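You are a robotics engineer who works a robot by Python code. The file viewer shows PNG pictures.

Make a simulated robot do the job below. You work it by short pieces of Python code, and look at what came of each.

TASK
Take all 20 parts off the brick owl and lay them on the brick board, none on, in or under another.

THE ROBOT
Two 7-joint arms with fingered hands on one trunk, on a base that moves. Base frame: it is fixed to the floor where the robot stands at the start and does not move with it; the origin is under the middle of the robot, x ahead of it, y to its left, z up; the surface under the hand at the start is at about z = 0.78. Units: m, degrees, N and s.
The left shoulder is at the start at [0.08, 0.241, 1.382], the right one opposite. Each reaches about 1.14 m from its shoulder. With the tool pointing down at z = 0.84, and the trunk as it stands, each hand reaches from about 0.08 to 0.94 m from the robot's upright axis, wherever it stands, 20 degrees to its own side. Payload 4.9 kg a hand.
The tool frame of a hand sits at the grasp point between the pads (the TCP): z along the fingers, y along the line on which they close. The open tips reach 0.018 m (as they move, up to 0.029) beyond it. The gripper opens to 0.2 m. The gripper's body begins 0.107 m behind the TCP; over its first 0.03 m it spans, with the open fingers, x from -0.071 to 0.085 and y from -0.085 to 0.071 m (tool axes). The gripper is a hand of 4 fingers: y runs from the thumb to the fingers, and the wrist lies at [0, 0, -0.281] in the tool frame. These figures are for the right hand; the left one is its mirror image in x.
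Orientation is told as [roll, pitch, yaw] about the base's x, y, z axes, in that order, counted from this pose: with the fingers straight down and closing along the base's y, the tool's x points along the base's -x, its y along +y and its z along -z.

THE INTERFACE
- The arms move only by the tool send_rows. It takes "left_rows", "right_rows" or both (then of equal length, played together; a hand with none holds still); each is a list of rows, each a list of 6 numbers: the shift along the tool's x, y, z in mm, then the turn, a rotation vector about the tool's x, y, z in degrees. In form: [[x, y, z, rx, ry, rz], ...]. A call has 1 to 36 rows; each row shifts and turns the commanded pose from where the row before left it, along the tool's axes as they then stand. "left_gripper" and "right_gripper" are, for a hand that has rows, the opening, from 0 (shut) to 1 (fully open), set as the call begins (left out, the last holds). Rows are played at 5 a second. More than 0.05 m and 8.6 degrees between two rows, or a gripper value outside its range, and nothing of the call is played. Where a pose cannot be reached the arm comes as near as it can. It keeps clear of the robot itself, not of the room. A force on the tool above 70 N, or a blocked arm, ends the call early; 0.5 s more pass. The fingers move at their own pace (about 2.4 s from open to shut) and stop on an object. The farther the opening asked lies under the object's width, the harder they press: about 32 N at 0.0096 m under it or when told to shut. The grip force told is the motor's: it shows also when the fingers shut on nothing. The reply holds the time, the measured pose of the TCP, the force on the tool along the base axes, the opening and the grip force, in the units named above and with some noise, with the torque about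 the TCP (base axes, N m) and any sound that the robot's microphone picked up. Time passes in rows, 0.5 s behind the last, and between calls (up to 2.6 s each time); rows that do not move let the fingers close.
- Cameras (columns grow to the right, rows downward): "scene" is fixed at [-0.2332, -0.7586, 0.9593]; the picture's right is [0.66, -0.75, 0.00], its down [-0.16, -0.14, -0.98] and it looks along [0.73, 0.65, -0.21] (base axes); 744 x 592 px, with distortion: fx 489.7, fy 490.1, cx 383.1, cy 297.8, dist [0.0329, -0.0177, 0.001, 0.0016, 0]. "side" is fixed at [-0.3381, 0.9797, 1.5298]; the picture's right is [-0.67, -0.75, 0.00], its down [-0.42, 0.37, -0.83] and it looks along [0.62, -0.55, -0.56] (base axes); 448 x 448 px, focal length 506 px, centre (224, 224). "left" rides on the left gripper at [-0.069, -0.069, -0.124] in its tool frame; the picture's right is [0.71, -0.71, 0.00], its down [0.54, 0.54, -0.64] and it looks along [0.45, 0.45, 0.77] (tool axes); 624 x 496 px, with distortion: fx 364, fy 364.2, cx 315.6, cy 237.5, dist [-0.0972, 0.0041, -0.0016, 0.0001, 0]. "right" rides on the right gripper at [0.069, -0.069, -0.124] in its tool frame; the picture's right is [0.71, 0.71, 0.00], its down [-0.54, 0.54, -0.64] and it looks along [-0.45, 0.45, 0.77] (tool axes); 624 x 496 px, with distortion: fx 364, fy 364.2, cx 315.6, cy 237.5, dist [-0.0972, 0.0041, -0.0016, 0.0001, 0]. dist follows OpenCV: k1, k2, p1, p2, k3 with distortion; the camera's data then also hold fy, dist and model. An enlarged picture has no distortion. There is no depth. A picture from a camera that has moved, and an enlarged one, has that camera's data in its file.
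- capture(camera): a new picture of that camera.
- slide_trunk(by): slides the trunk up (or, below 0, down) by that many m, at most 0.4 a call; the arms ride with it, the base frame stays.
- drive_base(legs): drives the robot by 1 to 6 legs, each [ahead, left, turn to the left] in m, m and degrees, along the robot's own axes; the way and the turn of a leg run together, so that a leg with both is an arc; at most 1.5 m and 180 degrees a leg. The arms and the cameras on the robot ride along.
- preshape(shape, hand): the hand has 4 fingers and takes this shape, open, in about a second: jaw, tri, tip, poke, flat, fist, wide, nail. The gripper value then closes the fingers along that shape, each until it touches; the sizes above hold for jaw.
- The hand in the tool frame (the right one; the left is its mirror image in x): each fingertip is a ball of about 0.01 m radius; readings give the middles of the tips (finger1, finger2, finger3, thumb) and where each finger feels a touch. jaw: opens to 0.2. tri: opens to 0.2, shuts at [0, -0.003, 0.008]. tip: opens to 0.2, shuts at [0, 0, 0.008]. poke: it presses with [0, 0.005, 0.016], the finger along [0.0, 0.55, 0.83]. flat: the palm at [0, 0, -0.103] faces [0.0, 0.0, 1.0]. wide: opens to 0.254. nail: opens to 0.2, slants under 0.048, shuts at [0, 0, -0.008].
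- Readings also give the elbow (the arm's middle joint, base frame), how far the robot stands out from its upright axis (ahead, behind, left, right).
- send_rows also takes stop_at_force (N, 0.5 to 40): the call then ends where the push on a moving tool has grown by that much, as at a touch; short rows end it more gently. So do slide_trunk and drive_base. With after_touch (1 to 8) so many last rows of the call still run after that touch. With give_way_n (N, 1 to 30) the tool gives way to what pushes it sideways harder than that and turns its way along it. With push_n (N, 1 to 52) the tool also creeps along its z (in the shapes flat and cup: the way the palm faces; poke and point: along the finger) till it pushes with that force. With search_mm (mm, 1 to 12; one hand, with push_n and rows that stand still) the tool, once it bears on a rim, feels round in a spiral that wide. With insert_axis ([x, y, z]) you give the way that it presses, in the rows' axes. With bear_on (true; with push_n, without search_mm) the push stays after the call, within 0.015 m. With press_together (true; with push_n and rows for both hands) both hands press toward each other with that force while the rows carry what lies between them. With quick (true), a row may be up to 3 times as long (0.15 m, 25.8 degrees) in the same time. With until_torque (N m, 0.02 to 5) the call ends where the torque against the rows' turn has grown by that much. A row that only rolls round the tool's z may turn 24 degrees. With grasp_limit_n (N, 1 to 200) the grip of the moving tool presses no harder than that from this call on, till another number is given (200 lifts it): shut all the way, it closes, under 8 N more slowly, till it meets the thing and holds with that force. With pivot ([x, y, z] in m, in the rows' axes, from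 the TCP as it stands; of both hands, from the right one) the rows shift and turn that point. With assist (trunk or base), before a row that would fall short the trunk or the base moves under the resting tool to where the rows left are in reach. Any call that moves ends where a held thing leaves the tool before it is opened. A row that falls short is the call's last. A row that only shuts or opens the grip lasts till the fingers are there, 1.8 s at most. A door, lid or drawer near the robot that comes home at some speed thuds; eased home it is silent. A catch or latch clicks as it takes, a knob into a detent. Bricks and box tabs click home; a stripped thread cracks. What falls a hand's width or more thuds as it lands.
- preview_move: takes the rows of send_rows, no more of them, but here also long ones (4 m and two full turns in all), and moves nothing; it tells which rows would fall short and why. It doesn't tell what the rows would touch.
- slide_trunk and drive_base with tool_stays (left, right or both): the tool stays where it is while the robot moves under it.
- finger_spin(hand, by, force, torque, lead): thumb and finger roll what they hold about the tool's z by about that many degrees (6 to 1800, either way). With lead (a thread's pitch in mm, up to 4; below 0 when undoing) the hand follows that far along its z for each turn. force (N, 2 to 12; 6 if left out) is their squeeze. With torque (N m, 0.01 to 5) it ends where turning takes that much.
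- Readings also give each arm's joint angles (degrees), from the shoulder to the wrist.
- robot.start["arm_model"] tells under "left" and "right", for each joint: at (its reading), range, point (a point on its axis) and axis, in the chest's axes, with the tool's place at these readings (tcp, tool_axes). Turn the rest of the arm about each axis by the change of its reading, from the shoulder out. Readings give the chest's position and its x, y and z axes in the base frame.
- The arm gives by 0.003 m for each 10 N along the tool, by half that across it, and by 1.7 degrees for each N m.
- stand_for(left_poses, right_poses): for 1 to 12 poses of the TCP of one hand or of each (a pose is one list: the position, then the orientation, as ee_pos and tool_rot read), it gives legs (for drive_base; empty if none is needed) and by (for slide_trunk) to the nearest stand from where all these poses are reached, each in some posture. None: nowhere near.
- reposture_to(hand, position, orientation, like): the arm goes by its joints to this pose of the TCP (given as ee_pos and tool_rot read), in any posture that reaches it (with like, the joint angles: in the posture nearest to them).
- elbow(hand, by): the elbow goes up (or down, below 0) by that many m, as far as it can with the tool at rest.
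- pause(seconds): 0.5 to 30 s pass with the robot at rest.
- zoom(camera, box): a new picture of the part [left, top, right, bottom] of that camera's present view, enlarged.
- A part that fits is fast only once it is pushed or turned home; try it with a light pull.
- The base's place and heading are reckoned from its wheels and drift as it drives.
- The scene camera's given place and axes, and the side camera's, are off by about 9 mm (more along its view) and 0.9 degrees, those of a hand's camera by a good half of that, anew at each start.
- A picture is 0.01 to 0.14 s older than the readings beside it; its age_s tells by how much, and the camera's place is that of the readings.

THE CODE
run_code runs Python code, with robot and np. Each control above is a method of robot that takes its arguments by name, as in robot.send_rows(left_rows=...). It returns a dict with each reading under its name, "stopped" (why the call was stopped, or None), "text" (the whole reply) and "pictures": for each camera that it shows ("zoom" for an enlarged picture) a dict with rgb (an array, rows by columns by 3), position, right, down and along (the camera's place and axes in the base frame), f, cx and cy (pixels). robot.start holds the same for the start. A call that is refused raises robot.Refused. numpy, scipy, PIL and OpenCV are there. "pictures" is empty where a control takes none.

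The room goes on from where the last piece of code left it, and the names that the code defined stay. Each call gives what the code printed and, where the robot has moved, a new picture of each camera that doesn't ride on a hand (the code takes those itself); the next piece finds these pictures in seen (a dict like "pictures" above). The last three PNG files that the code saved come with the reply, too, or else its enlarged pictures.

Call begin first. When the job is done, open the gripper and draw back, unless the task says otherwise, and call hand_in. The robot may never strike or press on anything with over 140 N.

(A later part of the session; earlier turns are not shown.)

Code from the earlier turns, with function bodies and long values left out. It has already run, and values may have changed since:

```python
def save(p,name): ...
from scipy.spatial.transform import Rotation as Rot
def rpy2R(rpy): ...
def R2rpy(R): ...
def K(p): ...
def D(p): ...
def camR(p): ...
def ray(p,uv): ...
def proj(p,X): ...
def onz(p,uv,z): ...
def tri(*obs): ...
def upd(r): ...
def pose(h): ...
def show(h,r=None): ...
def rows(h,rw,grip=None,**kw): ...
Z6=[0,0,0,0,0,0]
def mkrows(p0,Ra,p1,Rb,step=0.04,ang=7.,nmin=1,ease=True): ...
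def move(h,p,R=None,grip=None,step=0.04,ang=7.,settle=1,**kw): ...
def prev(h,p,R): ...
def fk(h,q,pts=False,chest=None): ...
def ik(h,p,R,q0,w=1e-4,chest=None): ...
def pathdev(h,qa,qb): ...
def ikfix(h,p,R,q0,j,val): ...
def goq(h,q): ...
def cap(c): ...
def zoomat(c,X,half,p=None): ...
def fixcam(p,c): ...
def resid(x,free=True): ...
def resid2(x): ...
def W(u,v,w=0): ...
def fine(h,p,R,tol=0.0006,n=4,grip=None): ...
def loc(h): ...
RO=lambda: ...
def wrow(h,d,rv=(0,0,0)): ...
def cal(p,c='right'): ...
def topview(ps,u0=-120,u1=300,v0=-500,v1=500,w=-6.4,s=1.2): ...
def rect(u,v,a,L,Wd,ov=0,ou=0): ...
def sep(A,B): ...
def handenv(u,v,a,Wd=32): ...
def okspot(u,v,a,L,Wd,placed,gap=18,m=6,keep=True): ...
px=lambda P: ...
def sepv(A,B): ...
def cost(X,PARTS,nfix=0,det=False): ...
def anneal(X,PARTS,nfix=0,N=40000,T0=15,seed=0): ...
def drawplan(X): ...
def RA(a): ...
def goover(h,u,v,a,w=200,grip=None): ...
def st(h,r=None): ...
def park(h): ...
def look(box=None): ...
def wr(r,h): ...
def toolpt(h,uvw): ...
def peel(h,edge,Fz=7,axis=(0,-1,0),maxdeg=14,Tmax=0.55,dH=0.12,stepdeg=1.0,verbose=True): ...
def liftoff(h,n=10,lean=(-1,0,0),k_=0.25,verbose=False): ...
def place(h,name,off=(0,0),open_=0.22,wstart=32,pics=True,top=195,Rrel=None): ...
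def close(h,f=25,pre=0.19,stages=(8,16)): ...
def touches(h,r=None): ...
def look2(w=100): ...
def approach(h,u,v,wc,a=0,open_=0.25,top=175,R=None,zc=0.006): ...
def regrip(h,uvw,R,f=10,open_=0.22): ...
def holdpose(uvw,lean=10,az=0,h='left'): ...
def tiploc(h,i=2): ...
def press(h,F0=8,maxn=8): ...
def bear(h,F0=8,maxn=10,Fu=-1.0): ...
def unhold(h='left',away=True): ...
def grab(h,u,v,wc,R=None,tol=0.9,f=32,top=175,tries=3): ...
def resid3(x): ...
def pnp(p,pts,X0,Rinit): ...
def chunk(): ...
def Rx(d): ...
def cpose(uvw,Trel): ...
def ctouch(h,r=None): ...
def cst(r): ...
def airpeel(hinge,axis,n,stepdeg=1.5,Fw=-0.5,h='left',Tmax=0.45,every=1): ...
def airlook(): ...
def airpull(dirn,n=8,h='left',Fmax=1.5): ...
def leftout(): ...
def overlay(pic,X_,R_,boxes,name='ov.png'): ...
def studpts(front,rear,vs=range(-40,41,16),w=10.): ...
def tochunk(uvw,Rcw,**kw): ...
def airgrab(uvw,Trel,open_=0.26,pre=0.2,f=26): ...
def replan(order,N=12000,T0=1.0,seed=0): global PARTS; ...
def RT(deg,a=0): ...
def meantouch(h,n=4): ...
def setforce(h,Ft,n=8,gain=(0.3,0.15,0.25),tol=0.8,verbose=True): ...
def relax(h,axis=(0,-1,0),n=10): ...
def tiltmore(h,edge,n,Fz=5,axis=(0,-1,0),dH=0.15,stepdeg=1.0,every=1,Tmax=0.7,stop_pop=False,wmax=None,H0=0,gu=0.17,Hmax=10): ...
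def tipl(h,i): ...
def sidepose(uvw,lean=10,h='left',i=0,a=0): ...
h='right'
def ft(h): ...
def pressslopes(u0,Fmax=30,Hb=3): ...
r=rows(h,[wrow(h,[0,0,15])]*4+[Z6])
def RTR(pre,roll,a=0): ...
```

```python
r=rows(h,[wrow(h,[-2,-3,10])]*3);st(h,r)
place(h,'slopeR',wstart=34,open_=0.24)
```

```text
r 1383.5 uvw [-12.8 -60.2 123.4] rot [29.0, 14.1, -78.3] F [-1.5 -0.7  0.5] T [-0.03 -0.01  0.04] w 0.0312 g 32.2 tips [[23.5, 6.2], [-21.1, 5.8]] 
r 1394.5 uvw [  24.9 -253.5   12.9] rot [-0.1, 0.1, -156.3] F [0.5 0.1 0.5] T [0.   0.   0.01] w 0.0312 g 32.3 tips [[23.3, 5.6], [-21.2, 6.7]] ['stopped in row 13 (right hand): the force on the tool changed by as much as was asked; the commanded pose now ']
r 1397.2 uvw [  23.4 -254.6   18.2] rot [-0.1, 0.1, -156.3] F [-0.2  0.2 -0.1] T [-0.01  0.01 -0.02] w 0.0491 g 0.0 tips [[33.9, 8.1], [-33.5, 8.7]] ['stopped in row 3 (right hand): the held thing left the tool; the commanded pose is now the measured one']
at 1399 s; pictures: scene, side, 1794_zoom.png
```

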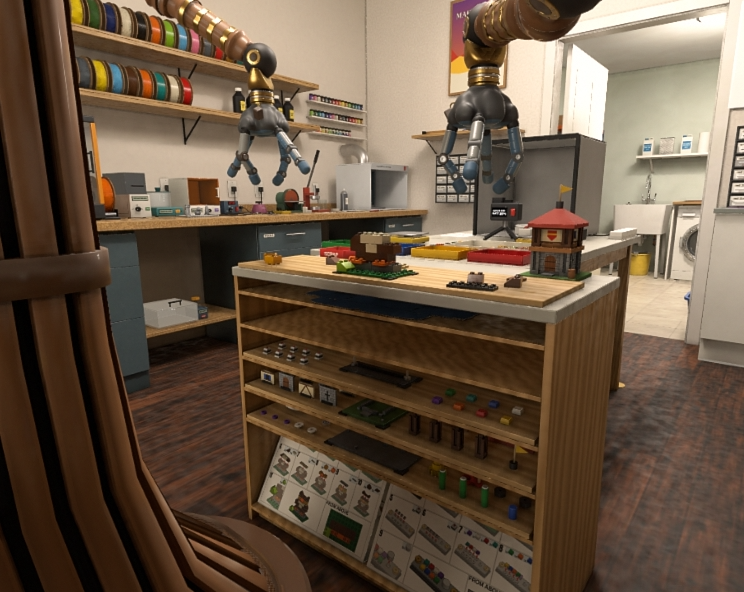

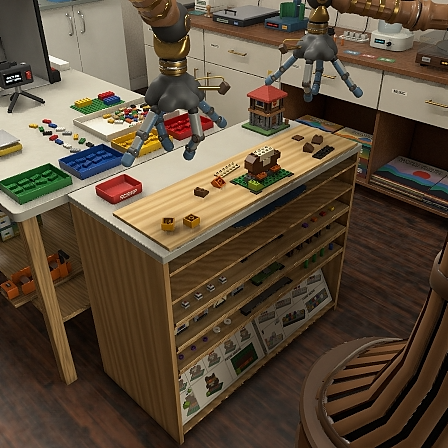

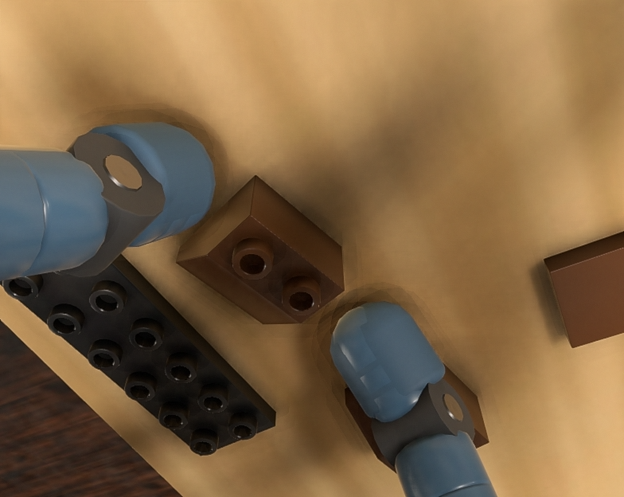

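```python
move(h,W(0,-100,200),RA(0),settle=0)
t=grab(h,4,-1,75.3,R=RTR(6,0),tol=1.5,top=150)
if t is not None:
    hu=t[:,0].min()-0.3
    print(tiltmore(h,(hu,0,64.5),12,Fz=2,dH=0.065,Hmax=7,H0=0.3,gu=0.22,Tmax=0.6,stepdeg=1.2,every=2))
robot.zoom(camera='scene',box=[355,215,430,275]);robot.zoom(camera='side',box=[225,135,295,205])
```

```text
r 1412.0 uvw [ 4.1 -0.8 84. ] rot [6.1, -0.3, -86.4] F [ 0.3 -0.1  0.1] T [0.02 0.01 0.06] w 0.0503 g 0.0 tips [[35.0, 7.9], [-35.3, 7.6]] 
r 1414.4 uvw [ 4.5 -0.8 84.2] rot [6.2, -0.3, -86.1] F [ 1.2 -0.1  0.9] T [ 0.03 -0.04 -0.03] w 0.0363 g 5.9 tips [[24.9, 6.0], [-24.6, 6.1]] 
   touch uvw [[21.2, -0.8, 80.4], [-11.3, -0.6, 75.8]]
r 1415.2 uvw [ 4.2 -0.8 84.3] rot [6.1, -0.2, -86.3] F [ 1.3 -0.1  1.6] T [0.06 0.02 0.  ] w 0.0354 g 9.6 tips [[21.9, 5.8], [-24.3, 6.6]] 
   touch uvw [[19.6, -0.8, 80.9], [-12.2, -0.9, 75.4]]
touch [[20.0, -0.8, 80.7], [-12.0, -0.8, 75.5]]
r 1422.1 uvw [ 3.8 -1.7 81. ] rot [6.0, 0.0, -86.2] F [-0.1  0.2 -0.2] T [-0.01  0.   -0.04] w 0.045 g 0.0 tips [[31.5, 8.3], [-30.6, 8.4]] 
r 1424.9 uvw [ 4.1 -1.7 81.3] rot [6.0, 0.0, -86.2] F [1.5 0.  1.3] T [-0.01  0.    0.01] w 0.0373 g 5.1 tips [[24.0, 6.5], [-24.5, 5.1]] 
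   touch uvw [[20.8, -1.7, 77.7], [-10.7, -1.8, 72.5]]
r 1425.8 uvw [ 4.  -1.7 81.3] rot [6.0, 0.0, -86.2] F [1.3 0.3 0.7] T [0.01 0.02 0.  ] w 0.0373 g 9.8 tips [[21.7, 5.6], [-24.0, 6.0]] 
   touch uvw [[19.1, -1.9, 77.7], [-12.0, -2.4, 72.3]]
[[ 19.5  -1.7  78.1]
 [-12.2  -1.8  72.5]]
r 1429.3 uvw [ 3.6 -1.8 81.1] rot [5.7, 0.0, -86.3] F [ 0.5 -0.2  1.2] T [0.02 0.09 0.01] w 0.0362 g 31.8 tips [[20.9, 4.6], [-22.5, 5.0]] 
touch [[18.8, -1.2, 78.4], [-12.2, -1.6, 73.8]]
r 1431.8 uvw [ 3.3 -2.8 81. ] rot [7.9, -0.1, -86.4] F [-1.1 -0.7  1.2] T [-0.01  0.2   0.01] w 0.0362 g 31.4 tips [[20.9, 4.6], [-22.5, 5.0]] 
      [[18.6, -2.6, 78.6], [-12.7, -2.5, 73.6]]
r 1433.2 uvw [ 3.4 -3.1 80.7] rot [10.3, 0.0, -86.4] F [-2.   0.   0.2] T [ 0.02  0.14 -0.03] w 0.0362 g 32.4 tips [[20.9, 4.6], [-22.5, 5.0]] 
      [[19.2, -3.5, 80.9], [-12.8, -3.1, 71.6]]
r 1434.6 uvw [ 1.8 -3.  81.3] rot [12.7, -0.1, -86.3] F [-1.7  0.5 -0. ] T [ 0.    0.2  -0.02] w 0.0362 g 31.7 tips [[20.9, 4.6], [-22.5, 5.0]] 
      [[17.0, -2.6, 80.4], [-13.7, -3.0, 71.3]]
r 1436.0 uvw [ 2.  -3.3 80.8] rot [14.7, -0.3, -86.4] F [-2.9  0.6  0.3] T [0.04 0.27 0.  ] w 0.0362 g 31.4 tips [[22.7, 6.7], [-22.5, 5.0]] 
      [[17.7, -3.9, 80.0], [-13.1, -3.3, 70.4]]
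r 1437.6 uvw [ 1.3 -3.2 80.9] rot [17.2, 0.0, -86.4] F [-3.5  1.1  1.3] T [ 0.    0.37 -0.01] w 0.0365 g 31.9 tips [[22.7, 6.7], [-22.5, 5.0]] 
      [[16.6, -3.3, 80.5], [-13.0, -3.2, 69.9]]
r 1439.0 uvw [ 1.4 -2.2 82.7] rot [19.9, -0.2, -86.2] F [-3.6 -0.7  2.1] T [0.   0.16 0.01] w 0.0363 g 32.2 tips [[20.8, 5.0], [-22.5, 5.0]] 
      [[17.1, -2.2, 84.8], [-11.8, -2.3, 71.3]]
end
at 1439 s; pictures: scene, side, 1844_zoom.png, 1845_zoom.png
```

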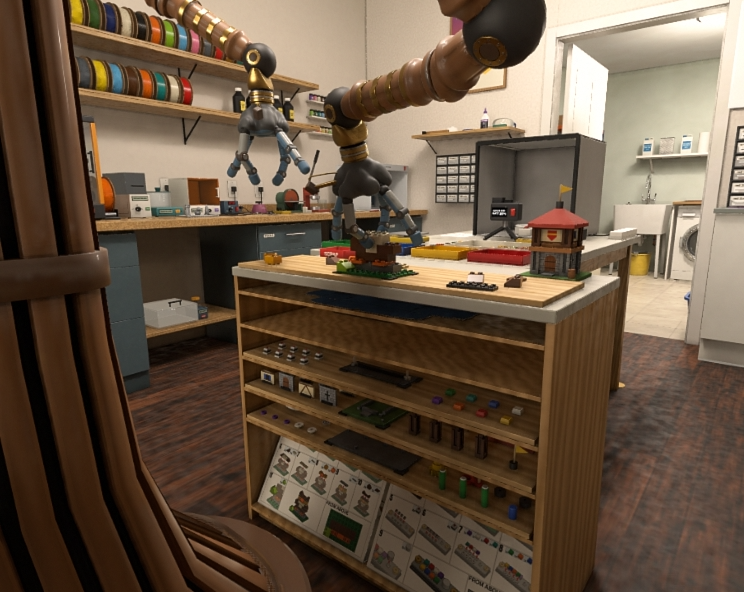

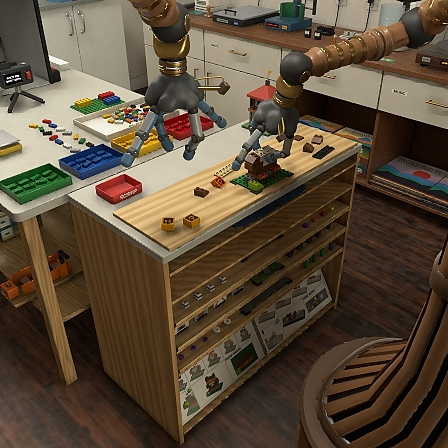

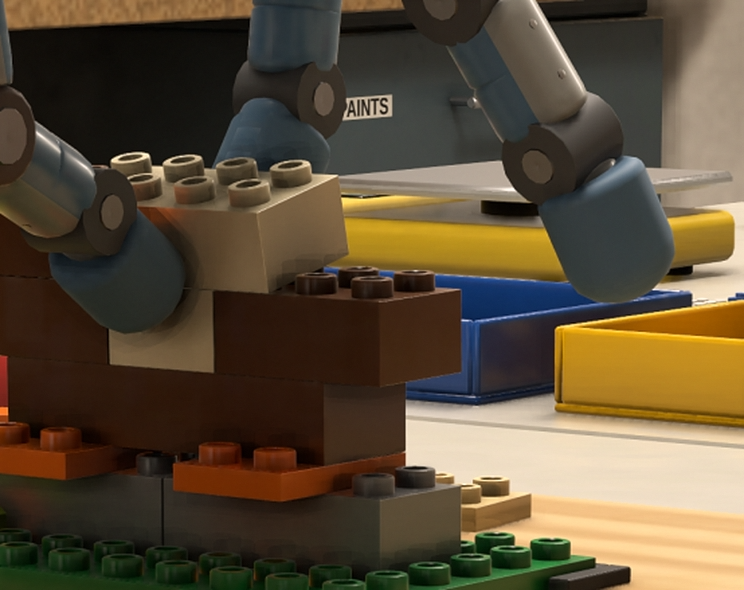

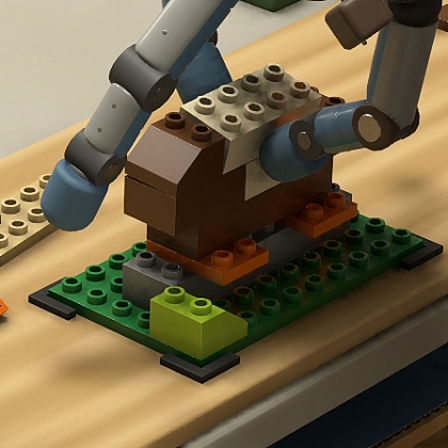

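```python
print(tiltmore(h,(-12.3,0,64),11,Fz=1.5,dH=0.065,Hmax=3,H0=0.1,gu=0.22,Tmax=0.5,stepdeg=1.4,every=3))
ok=liftoff(h)
robot.zoom(camera='scene',box=[350,210,430,274]);robot.zoom(camera='side',box=[225,135,295,205])
```

```text
r 1441.7 uvw [-0.1 -2.8 82.2] rot [23.8, -0.1, -86.3] F [-1.8 -0.3  1.8] T [0.01 0.22 0.02] w 0.0368 g 31.9 tips [[20.8, 5.0], [-22.5, 5.0]] 
      [[15.3, -2.9, 84.6], [-13.7, -3.4, 70.3]]
r 1443.9 uvw [-1.  -2.9 85.4] rot [28.5, 0.1, -86.3] F [-4.1  0.2  3.5] T [ 0.04  0.12 -0.07] w 0.0364 g 32.1 tips [[20.3, 3.8], [-23.6, 5.6]] 
      [[13.1, -3.1, 88.0], [-14.3, -2.8, 71.8]]
r 1446.0 uvw [-1.6 -2.7 85.4] rot [32.5, -0.1, -86.5] F [-1.2 -1.   2.2] T [ 0.02  0.02 -0.02] w 0.0369 g 32.3 tips [[20.3, 3.8], [-23.6, 5.6]] 
      [[12.4, -2.5, 89.4], [-13.5, -2.8, 70.6]]
end
r 1453.2 uvw [-5.9 -1.5 95.3] rot [35.5, -0.1, -86.5] F [-0.2  0.1 -0. ] T [ 0.02  0.02 -0.01] w 0.0363 g 31.9 tips [[20.8, 5.5], [-23.1, 6.3]]
at 1453 s; pictures: scene, side, 1867_zoom.png, 1868_zoom.png
```

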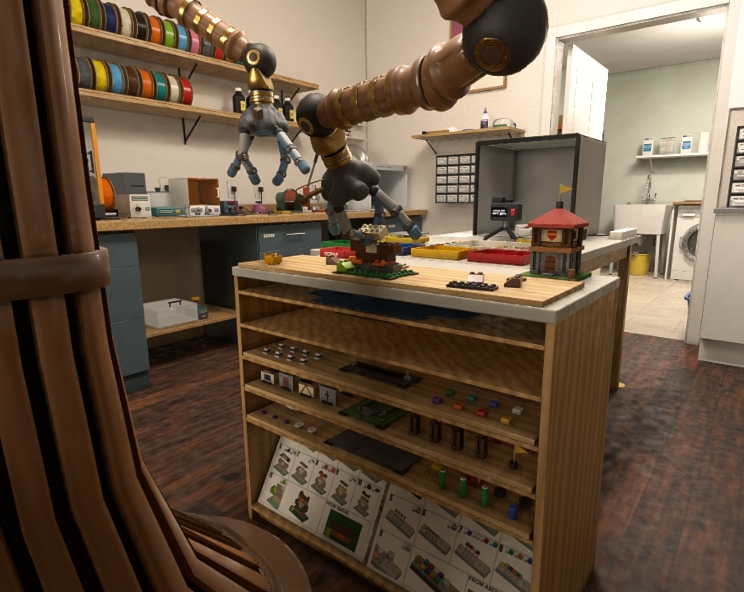

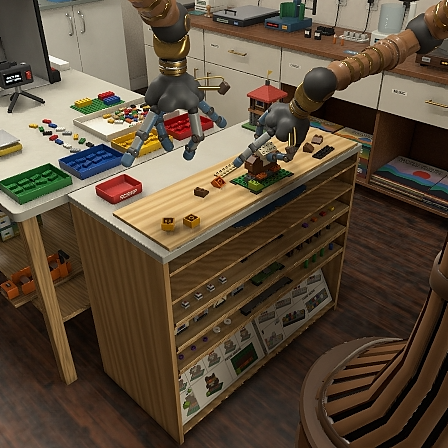

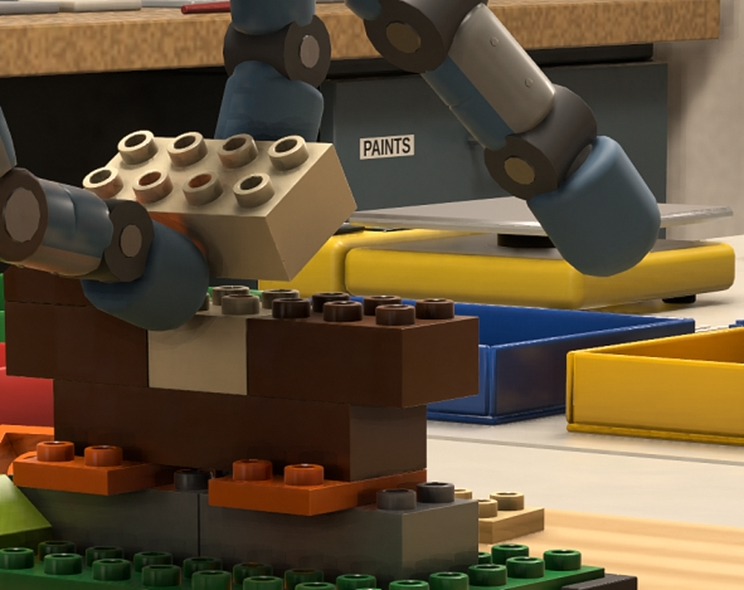

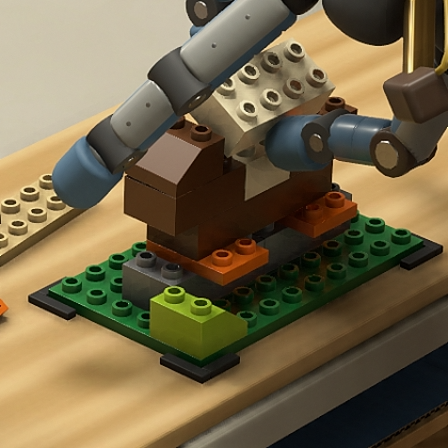

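```python
r=rows(h,[wrow(h,[-2,-2,10])]*3);st(h,r)
place(h,'tan24',wstart=34,open_=0.24)
robot.zoom(camera='side',box=[200,110,350,260])
```

```text
r 1454.3 uvw [-13.4  -8.2 126.4] rot [35.5, 0.0, -86.5] F [-0.4 -0.5 -0.1] T [ 0.01 -0.02 -0.01] w 0.0357 g 31.9 tips [[22.3, 6.2], [-22.8, 4.5]] 
r 1465.9 uvw [ 111.4 -169.2   12.7] rot [0.1, -0.4, 2.8] F [ 1.   0.3 -0.1] T [-0.01 -0.02 -0.01] w 0.036 g 31.8 tips [[20.5, 5.1], [-22.7, 6.2]] ['stopped in row 13 (right hand): the force on the tool changed by as much as was asked; the commanded pose now ']
r 1468.7 uvw [ 110.  -170.3   76.3] rot [0.1, -0.4, 2.8] F [0.6 0.8 0.3] T [-0.   -0.03  0.  ] w 0.0485 g 0.1 tips [[34.8, 7.6], [-33.5, 8.2]]
at 1470 s; pictures: scene, side, 1880_zoom.png, 1882_zoom.png
```

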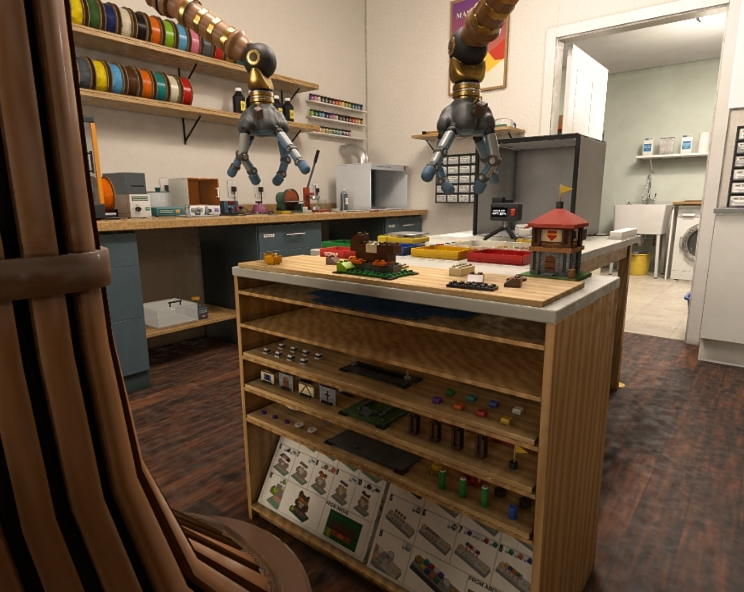

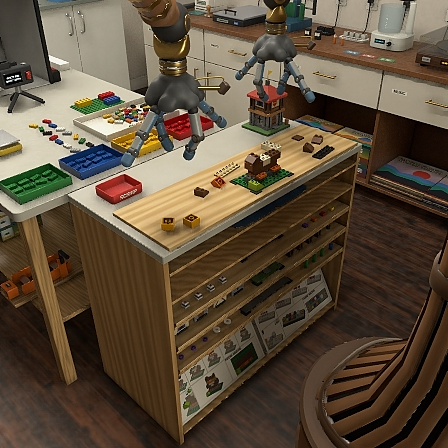

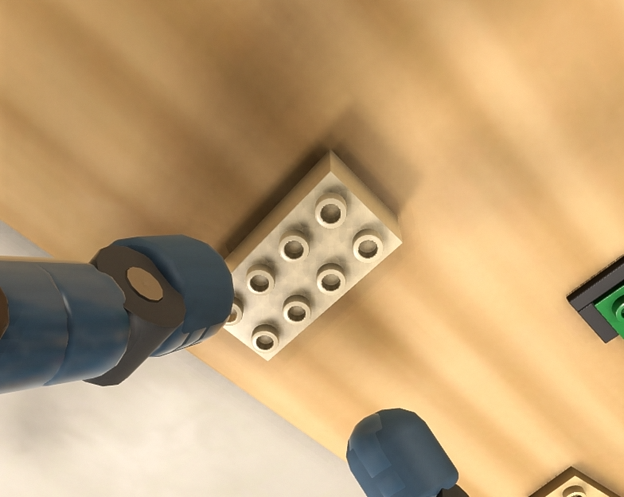

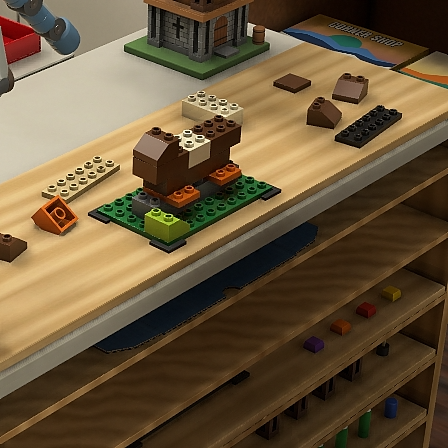

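```python
park('right')
h='left'
t=grab(h,3.5,46,74.5,R=RTR(0,-13),tol=1.5,top=170)
print([tipl(h,i).tolist() for i in range(4)])
if t is not None:
    hu=t[:,0].min()-0.5
    print(tiltmore(h,(hu,48,64),10,Fz=2,dH=0.05,Hmax=5,H0=0.3,gu=0.22,Tmax=0.5,stepdeg=1.3,every=2))
robot.zoom(camera='scene',box=[335,215,415,279]);robot.zoom(camera='side',box=[225,135,295,205])
```

```text
l 1484.2 uvw [ 4.1 46.  81.3] rot [0.0, -12.7, -86.1] F [ 0.2 -0.2  0.1] T [-0.03 -0.03 -0.04] w 0.0497 g 0.0 tips [[33.8, 8.0], [-35.3, 7.7]] 
l 1486.8 uvw [ 3.8 46.1 81.5] rot [0.0, -12.7, -86.1] F [-0.3  0.2  0.2] T [ 0.02 -0.01 -0.02] w 0.0264 g 5.4 tips [[23.2, 7.6], [-23.1, 8.0]] 
   touch uvw [[19.4, 44.4, 72.5], [-10.3, 44.4, 73.7]]
l 1487.6 uvw [ 3.9 46.  81.2] rot [0.1, -12.7, -86.1] F [-0.3  0.2  0.3] T [-0.   -0.03 -0.02] w 0.0275 g 10.1 tips [[23.2, 7.6], [-21.5, 7.4]] 
   touch uvw [[20.7, 44.0, 73.1], [-11.5, 45.1, 74.5]]
touch [[20.9, 44.6, 73.8], [-10.9, 44.5, 74.3]]
l 1490.1 uvw [ 4.  46.  81.1] rot [0.1, -12.7, -86.1] F [-0.3  0.3  0.1] T [-0.03 -0.01  0.  ] w 0.027 g 31.7 tips [[22.5, 8.5], [-21.2, 7.4]] 
touch [[21.2, 44.4, 73.0], [-11.0, 44.4, 74.2]]
[[3.4, -67.8, 100.7], [26.5, 44.0, 72.9], [4.1, 158.1, 49.3], [-17.2, 44.0, 73.9]]
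l 1492.7 uvw [ 3.  46.5 81.2] rot [2.8, -12.7, -86.8] F [-1.3  0.1  0.1] T [0.01 0.13 0.01] w 0.0271 g 31.8 tips [[22.5, 8.5], [-21.2, 7.4]] 
      [[20.8, 45.1, 74.1], [-12.2, 45.0, 74.0]]
l 1494.3 uvw [ 2.1 45.8 80.8] rot [4.9, -12.8, -87.4] F [-1.6  1.4  0.2] T [ 0.02  0.16 -0.05] w 0.0269 g 31.9 tips [[22.5, 8.5], [-21.2, 7.4]] 
      [[20.3, 43.9, 74.5], [-12.3, 44.3, 72.7]]
l 1495.9 uvw [ 2.1 46.  80.9] rot [7.6, -12.7, -87.7] F [-3.   0.5  0.1] T [-0.01  0.21 -0.05] w 0.027 g 32.4 tips [[23.6, 7.8], [-21.2, 7.4]] 
      [[20.4, 44.7, 75.0], [-12.8, 44.6, 71.9]]
l 1497.3 uvw [ 1.8 46.6 81.4] rot [10.4, -12.5, -88.1] F [-2.3 -1.3  1.7] T [-0.03  0.06  0.04] w 0.0271 g 32.8 tips [[23.6, 7.8], [-21.2, 7.4]] 
      [[20.3, 44.8, 76.0], [-11.9, 45.6, 71.9]]
l 1498.7 uvw [ 0.6 46.5 82.6] rot [13.4, -12.6, -88.8] F [-3.5  0.3  2.2] T [-0.01  0.06 -0.03] w 0.0272 g 32.2 tips [[23.6, 7.8], [-21.2, 7.4]] 
      [[18.6, 45.4, 79.1], [-12.9, 45.2, 71.9]]
end
at 1499 s; pictures: scene, side, 1914_zoom.png, 1915_zoom.png
```

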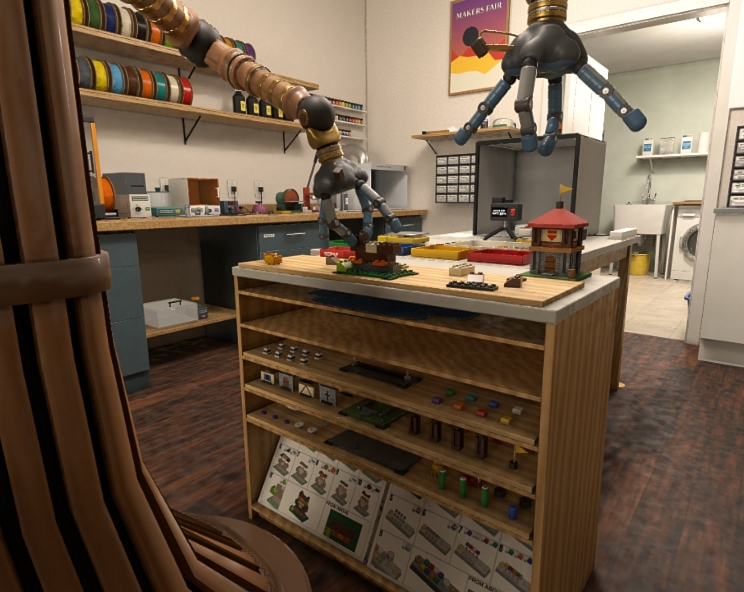

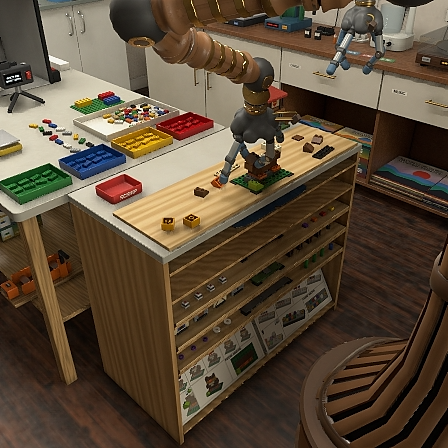

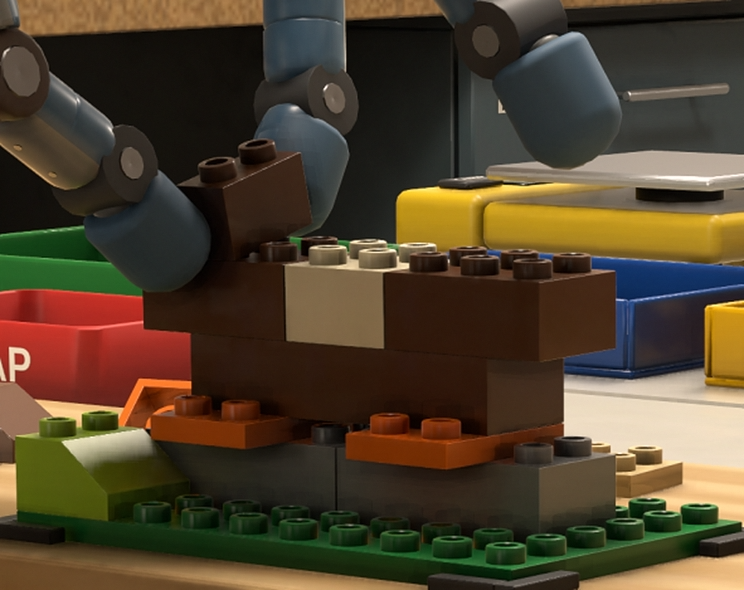

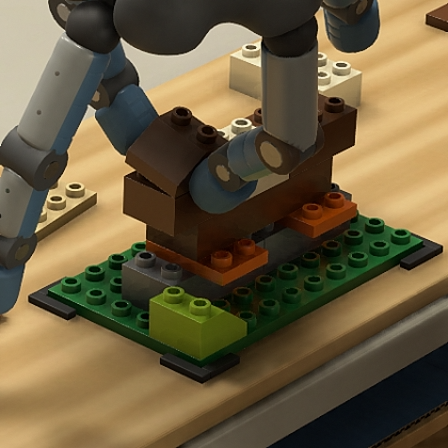

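```python
print(tiltmore(h,(-12,48,64),10,Fz=1.5,dH=0.065,Hmax=3,H0=0.1,gu=0.22,Tmax=0.5,stepdeg=1.5,every=5))
ok=liftoff(h)
robot.zoom(camera='scene',box=[335,210,415,274]);robot.zoom(camera='side',box=[225,135,295,205])
```

```text
l 1502.7 uvw [-2.6 47.  83.5] rot [21.0, -11.9, -90.6] F [-2.4 -1.   2.8] T [0.   0.07 0.02] w 0.0272 g 31.8 tips [[22.6, 7.1], [-21.2, 7.4]] 
      [[14.5, 45.3, 82.7], [-14.8, 45.0, 72.0]]
l 1507.0 uvw [-4.5 47.2 84.9] rot [28.7, -11.2, -92.4] F [-1.3 -0.4  1.7] T [-0.03  0.02  0.  ] w 0.0272 g 31.9 tips [[22.4, 7.4], [-22.3, 7.4]] 
      [[12.7, 45.8, 86.4], [-14.6, 46.5, 72.3]]
end
l 1513.0 uvw [-6.2 47.6 95.8] rot [28.8, -11.3, -92.4] F [0.4 0.2 0.1] T [0.01 0.01 0.  ] w 0.0275 g 32.0 tips [[22.0, 7.1], [-22.3, 7.4]]
at 1513 s; pictures: scene, side, 1936_zoom.png, 1937_zoom.png
```

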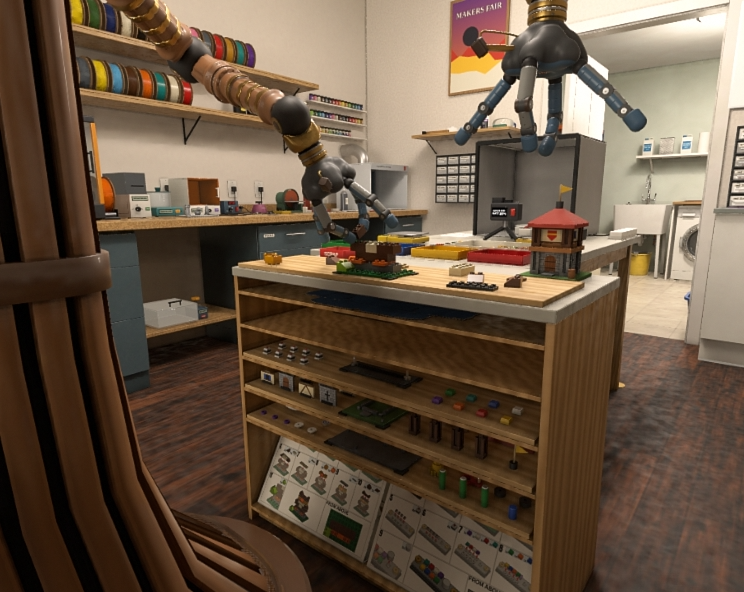

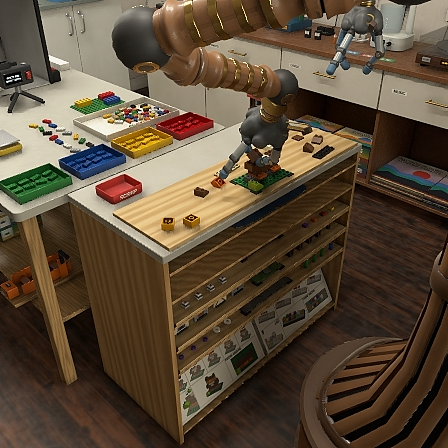

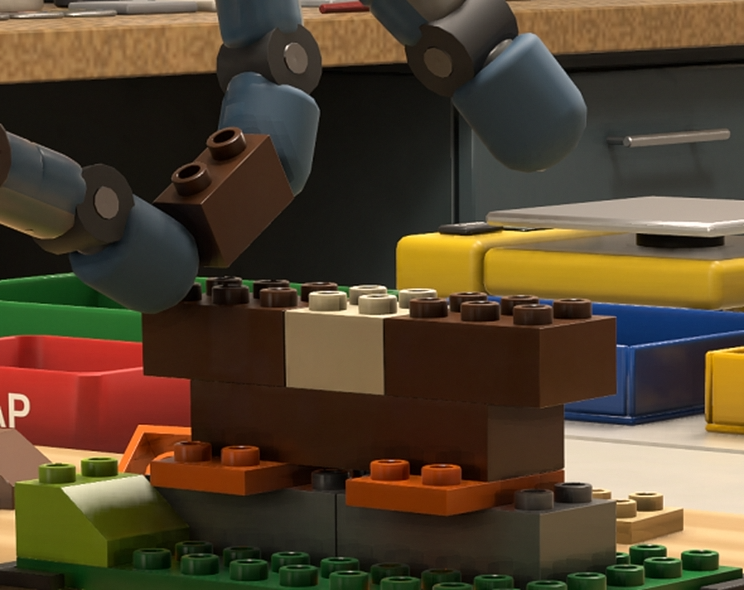

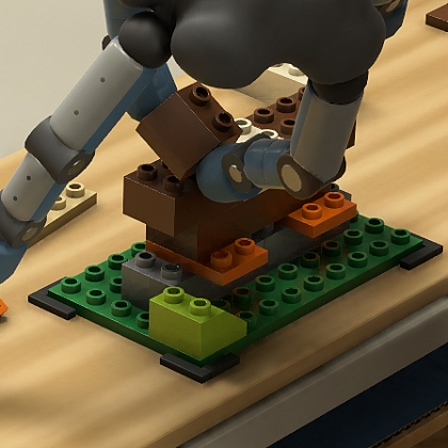

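```python
r=rows(h,[wrow(h,[-2,3,10])]*3);st(h,r)
place(h,'slopeL',wstart=34,open_=0.24)
t=grab(h,3.5,37,55.3,R=RTR(0,-11),tol=1.5,top=170)
print([tipl(h,i).tolist() for i in range(4)])
if t is not None:
    hu=t[:,0].min()-0.5
    print(tiltmore(h,(hu,37,44.8),10,Fz=2,dH=0.065,Hmax=5,H0=0.3,gu=0.22,Tmax=0.5,stepdeg=1.3,every=2))
robot.zoom(camera='scene',box=[335,220,415,284]);robot.zoom(camera='side',box=[225,135,295,205])
```

```text
l 1514.0 uvw [-12.7  55.2 124.2] rot [28.8, -11.3, -92.4] F [ 0.2  0.3 -0.8] T [-0.01  0.    0.01] w 0.0271 g 32.3 tips [[22.0, 7.1], [-20.4, 7.8]] 
l 1523.6 uvw [128.9 280.8  13. ] rot [0.4, 0.0, -84.5] F [-1.  -0.8  0.3] T [ 0.02 -0.   -0.02] w 0.0275 g 32.2 tips [[23.4, 8.0], [-20.3, 7.2]] ['stopped in row 12 (left hand): the force on the tool changed by as much as was asked; the commanded pose now l']
l 1526.5 uvw [128.7 281.4  26.2] rot [0.3, 0.0, -84.5] F [0.6 0.2 0. ] T [ 0.02 -0.02 -0.03] w 0.0486 g 0.0 tips [[34.2, 8.1], [-33.0, 7.8]] ['stopped in row 4 (left hand): the held thing left the tool; the commanded pose is now the measured one']
l 1536.7 uvw [ 3.2 38.2 63.5] rot [0.1, -10.9, -86.2] F [ 0.2 -0.  -0.1] T [ 0.03 -0.01 -0.01] w 0.051 g 0.0 tips [[35.9, 7.5], [-35.2, 7.7]] 
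l 1539.6 uvw [ 3.3 38.2 63.3] rot [0.1, -10.9, -86.2] F [0.5 0.  0.1] T [-0.   -0.01  0.  ] w 0.0274 g 5.2 tips [[24.0, 7.8], [-23.2, 8.6]] 
   touch uvw [[19.5, 36.7, 55.9], [-12.5, 37.2, 55.3]]
l 1540.4 uvw [ 3.4 38.1 63.2] rot [0.2, -10.9, -86.2] F [ 0.3 -0.1  0.1] T [ 0.02 -0.01  0.03] w 0.0271 g 9.6 tips [[22.4, 8.3], [-23.2, 8.6]] 
   touch uvw [[18.7, 37.0, 55.1], [-13.0, 36.4, 55.5]]
touch [[19.0, 36.5, 55.3], [-12.9, 37.0, 55.5]]
l 1543.1 uvw [ 3.2 38.2 63.2] rot [0.1, -10.9, -86.2] F [ 0.  -0.1 -0.1] T [ 0.03 -0.   -0.02] w 0.0269 g 32.0 tips [[22.4, 8.3], [-20.9, 7.1]] 
touch [[19.3, 36.4, 55.2], [-11.6, 36.8, 56.1]]
[[2.8, -77.6, 79.5], [25.7, 36.1, 55.2], [3.0, 149.7, 35.2], [-17.6, 36.7, 56.2]]
l 1545.6 uvw [ 2.5 38.5 62.6] rot [2.4, -11.1, -86.6] F [-0.2  0.1  0.6] T [-0.02  0.07 -0.01] w 0.0269 g 32.2 tips [[22.4, 8.3], [-20.9, 7.1]] 
      [[20.5, 36.7, 55.0], [-11.8, 37.1, 55.5]]
l 1546.3 uvw [ 2.3 38.7 62.5] rot [3.8, -10.9, -86.9] F [-0.5 -1.6  1. ] T [-0.02  0.14  0.02] w 0.0273 g 31.8 tips [[22.4, 8.3], [-20.9, 7.1]] ['heard: pop']
      [[19.5, 37.3, 55.5], [-12.0, 37.3, 54.6]]
l 1547.0 uvw [ 2.1 38.3 62.5] rot [4.9, -11.1, -87.1] F [-0.3 -0.5  1.5] T [ 0.    0.16 -0.05] w 0.0274 g 32.2 tips [[22.4, 8.3], [-20.9, 7.1]] 
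      [[19.5, 37.2, 56.5], [-12.1, 37.1, 54.5]]
l 1548.4 uvw [ 0.8 38.3 64.5] rot [7.6, -10.8, -87.8] F [-2.8  0.3  1.7] T [-0.    0.23 -0.03] w 0.0274 g 32.3 tips [[22.4, 8.3], [-20.9, 7.1]] 
      [[18.6, 36.2, 58.8], [-13.9, 36.4, 54.9]]
l 1549.9 uvw [ 0.7 36.6 64.1] rot [10.2, -10.6, -88.4] F [-0.9  1.4  0.7] T [ 0.04  0.19 -0.07] w 0.0278 g 31.3 tips [[22.4, 8.3], [-20.9, 6.7]] 
      [[18.1, 35.1, 58.8], [-13.1, 35.1, 54.6]]
l 1551.3 uvw [ 2.  37.9 64. ] rot [13.1, -10.6, -88.8] F [-1.2  0.3  1. ] T [0.   0.05 0.02] w 0.0278 g 31.6 tips [[22.4, 8.3], [-20.9, 6.7]] 
      [[21.2, 37.2, 59.8], [-11.7, 36.2, 53.5]]
end
at 1551 s; pictures: scene, side, 1949_zoom.png, 1979_zoom.png, 1980_zoom.png
```

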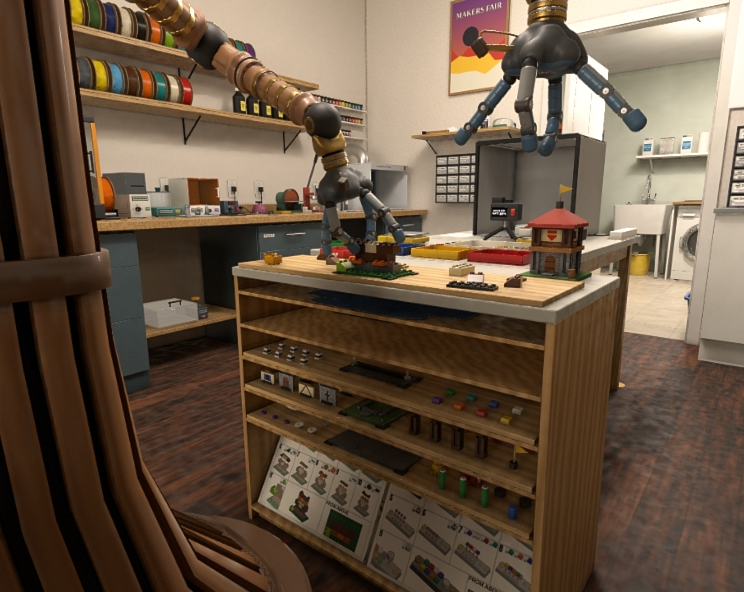

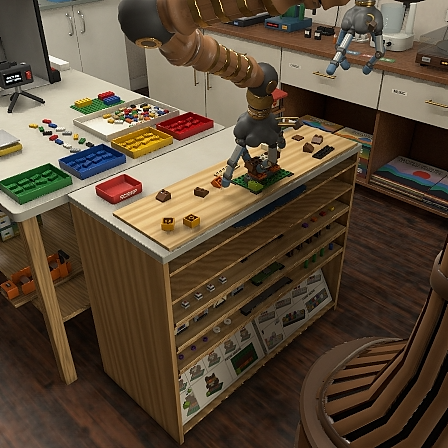

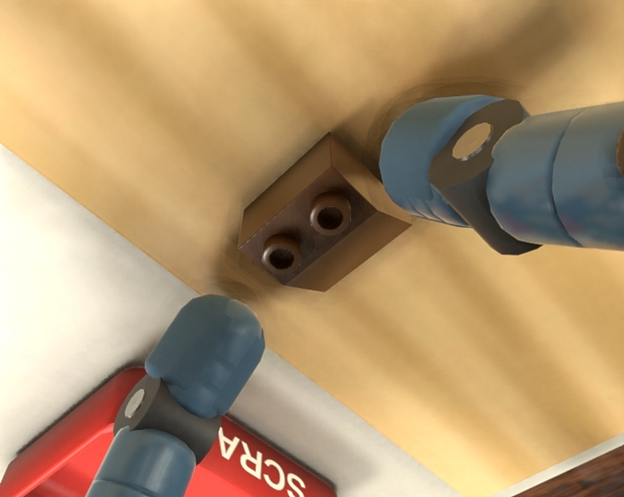

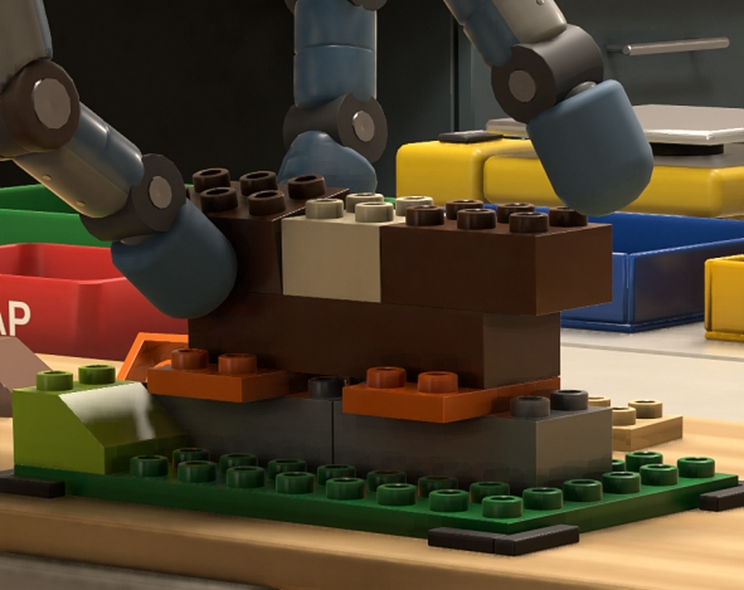

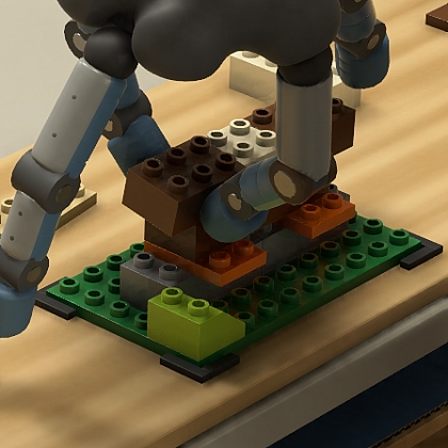

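```python
print(tiltmore(h,(-12.3,37,44.8),10,Fz=1.5,dH=0.065,Hmax=3,H0=0.1,gu=0.22,Tmax=0.5,stepdeg=1.55,every=5))
ok=liftoff(h)
robot.zoom(camera='scene',box=[335,215,415,279]);robot.zoom(camera='side',box=[225,135,295,205])
```

```text
l 1555.5 uvw [-1.7 38.1 67.4] rot [21.2, -10.2, -90.2] F [-1.6  0.4  2.5] T [-0.03  0.04 -0.02] w 0.0282 g 31.4 tips [[22.0, 7.9], [-21.7, 7.3]] 
      [[15.2, 36.4, 66.4], [-14.3, 37.2, 55.2]]
l 1559.0 uvw [-4.3 38.9 68.8] rot [29.0, -9.5, -91.7] F [ 0.2 -0.6  0. ] T [ 0.01  0.01 -0.02] w 0.0282 g 32.2 tips [[22.2, 6.7], [-21.7, 7.3]] 
      [[13.5, 38.3, 70.6], [-15.1, 37.6, 55.3]]
end
l 1564.7 uvw [-6.5 38.6 77.3] rot [28.9, -9.6, -91.6] F [-0.  -0.2 -0.2] T [-0.01  0.   -0.01] w 0.0278 g 32.1 tips [[22.2, 6.7], [-21.7, 7.3]]
at 1565 s; pictures: scene, side, 2001_zoom.png, 2002_zoom.png
```

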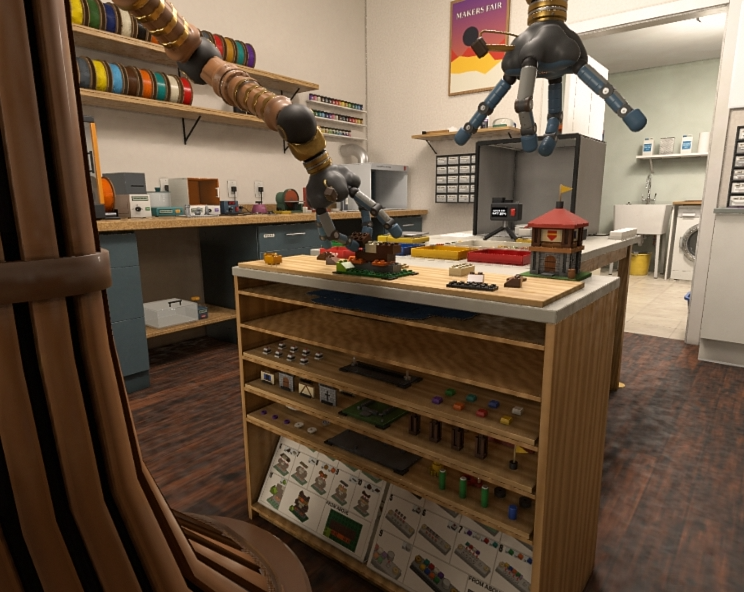

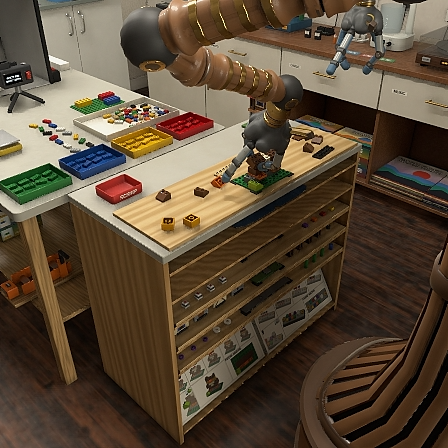

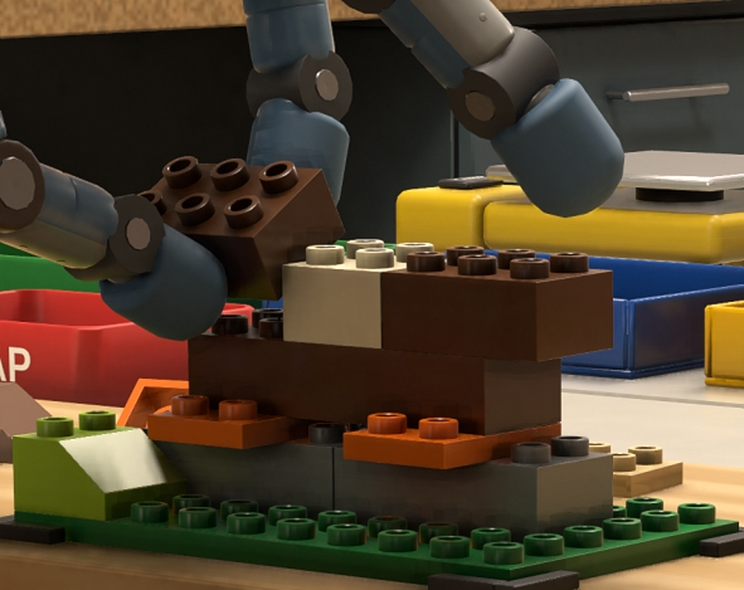

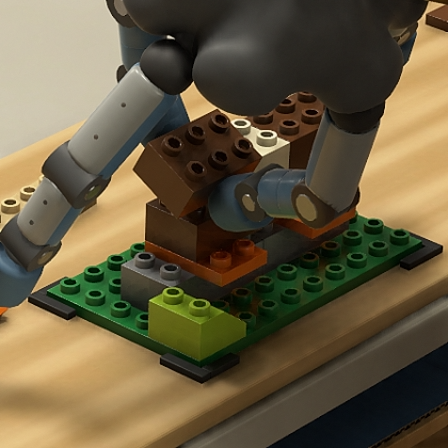

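```python
r=rows(h,[wrow(h,[-2,3,10])]*3);st(h,r)
place(h,'b23L',wstart=34,open_=0.24)
park('left')
h='right'
t=grab(h,3.5,-38.5,55.3,R=RTR(0,0),tol=1.5,top=170)
if t is not None:
    hu=t[:,0].min()-0.5
    print(tiltmore(h,(hu,-38,44.8),10,Fz=2,dH=0.06,Hmax=5,H0=0.3,gu=0.22,Tmax=0.5,stepdeg=1.3,every=2))
robot.zoom(camera='scene',box=[345,220,425,284]);robot.zoom(camera='side',box=[225,135,295,205])
```

```text
l 1565.8 uvw [-14.5  47.  106.4] rot [28.9, -9.6, -91.6] F [-0.8  0.3  0.1] T [-0.02  0.02  0.01] w 0.0277 g 31.6 tips [[22.2, 6.7], [-21.7, 7.3]] 
l 1576.5 uvw [126.5 357.1  15. ] rot [0.1, 0.2, -81.4] F [-0.2 -0.6  0.3] T [ 0.    0.   -0.04] w 0.0274 g 31.9 tips [[23.1, 8.2], [-21.1, 7.9]] ['stopped in row 12 (left hand): the force on the tool changed by as much as was asked; the commanded pose now l']
l 1579.9 uvw [126.8 356.9  77.9] rot [0.1, 0.2, -81.4] F [ 0.4  0.3 -0.1] T [-0.03  0.    0.  ] w 0.0492 g 0.0 tips [[34.8, 7.6], [-34.3, 7.7]] 
r 1592.6 uvw [  3.9 -38.2  63.3] rot [0.4, -0.1, -86.2] F [ 0.1 -0.2  0.1] T [0.01 0.03 0.01] w 0.0517 g 0.0 tips [[35.3, 7.5], [-34.6, 7.7]] 
r 1595.0 uvw [  3.1 -36.7  64.8] rot [0.4, -0.1, -86.2] F [ 1.3 -0.3  0.9] T [0.01 0.03 0.01] w 0.0366 g 5.4 tips [[23.4, 6.0], [-25.5, 6.1]] 
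   touch uvw [[18.1, -36.2, 59.0], [-12.6, -36.0, 58.8]]
r 1595.9 uvw [  3.1 -36.7  64.8] rot [0.4, -0.1, -86.2] F [ 1.2 -0.1  1.6] T [ 0.02 -0.01  0.01] w 0.035 g 10.2 tips [[22.0, 6.7], [-24.5, 5.1]] 
   touch uvw [[17.7, -36.4, 59.1], [-13.1, -37.0, 58.7]]
touch [[18.0, -36.9, 58.8], [-12.9, -36.5, 58.5]]
r 1603.1 uvw [  3.1 -36.8  62.9] rot [0.1, -0.2, -86.1] F [0.1 0.1 0.2] T [-0.   -0.01  0.  ] w 0.0438 g 0.1 tips [[30.4, 8.1], [-31.3, 7.7]] 
r 1605.8 uvw [  3.1 -36.8  62.7] rot [0.1, -0.2, -86.1] F [ 0.   0.3 -0. ] T [-0.02 -0.02 -0.02] w 0.0276 g 4.6 tips [[23.8, 7.0], [-22.9, 8.2]] 
   touch uvw [[19.1, -36.8, 55.3], [-12.9, -37.8, 54.2]]
r 1606.6 uvw [  3.1 -36.8  62.7] rot [0.1, -0.2, -86.1] F [ 0.1  0.1 -0.6] T [ 0.01 -0.03 -0.04] w 0.0278 g 9.7 tips [[23.2, 8.3], [-22.9, 8.2]] 
   touch uvw [[19.1, -37.0, 54.4], [-12.8, -36.9, 54.8]]
[[ 19.4 -36.8  54.6]
 [-12.7 -36.6  54.6]]
r 1609.4 uvw [  3.1 -36.8  62.7] rot [0.1, -0.2, -86.1] F [ 0.1 -0.5 -0.1] T [-0.01 -0.05 -0.01] w 0.0274 g 32.2 tips [[22.3, 8.7], [-22.0, 6.7]] 
touch [[19.4, -36.3, 55.0], [-11.8, -37.1, 55.7]]
r 1612.0 uvw [  1.4 -37.8  62.3] rot [2.6, 0.1, -86.2] F [ 0.1  0.2 -0.2] T [-0.01  0.03  0.  ] w 0.0274 g 31.8 tips [[22.8, 7.8], [-20.5, 6.3]] 
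      [[18.3, -38.1, 55.3], [-13.2, -37.5, 54.3]]
r 1613.5 uvw [  0.9 -37.8  62.2] rot [5.1, 0.1, -86.2] F [-1.7 -0.1  0.7] T [ 0.    0.15 -0.01] w 0.0277 g 32.1 tips [[22.8, 7.8], [-20.5, 6.3]] 
      [[18.9, -38.4, 55.9], [-13.7, -38.5, 53.5]]
r 1614.2 uvw [  0.5 -37.   61.5] rot [6.4, 0.3, -86.1] F [-1.1 -0.4  0.2] T [0.   0.15 0.03] w 0.0277 g 32.4 tips [[22.8, 7.8], [-20.5, 6.3]] ['heard: pop']
      [[17.7, -36.8, 55.4], [-13.8, -37.1, 53.2]]
r 1614.8 uvw [  0.5 -36.9  61.4] rot [7.6, 0.1, -86.1] F [-1.9 -0.6  1.7] T [-0.03  0.21  0.05] w 0.0277 g 32.7 tips [[22.8, 7.8], [-20.5, 6.3]] 
      [[17.6, -36.9, 55.4], [-13.5, -36.5, 53.1]]
r 1616.4 uvw [  2.2 -38.2  61.6] rot [10.3, 0.5, -86.1] F [-1.   1.6  1.3] T [-0.01  0.08 -0.01] w 0.0277 g 32.2 tips [[22.8, 7.8], [-20.5, 6.3]] 
      [[20.0, -38.0, 56.2], [-11.5, -37.9, 52.0]]
r 1617.8 uvw [  0.4 -37.8  62.6] rot [13.0, 0.3, -86.1] F [-0.2 -0.1  2.1] T [-0.01  0.05  0.01] w 0.0277 g 31.7 tips [[22.8, 7.8], [-20.5, 6.3]] 
      [[18.6, -37.3, 58.8], [-13.0, -38.0, 52.3]]
end
at 1618 s; pictures: scene, side, 2014_zoom.png, 2057_zoom.png, 2058_zoom.png
```

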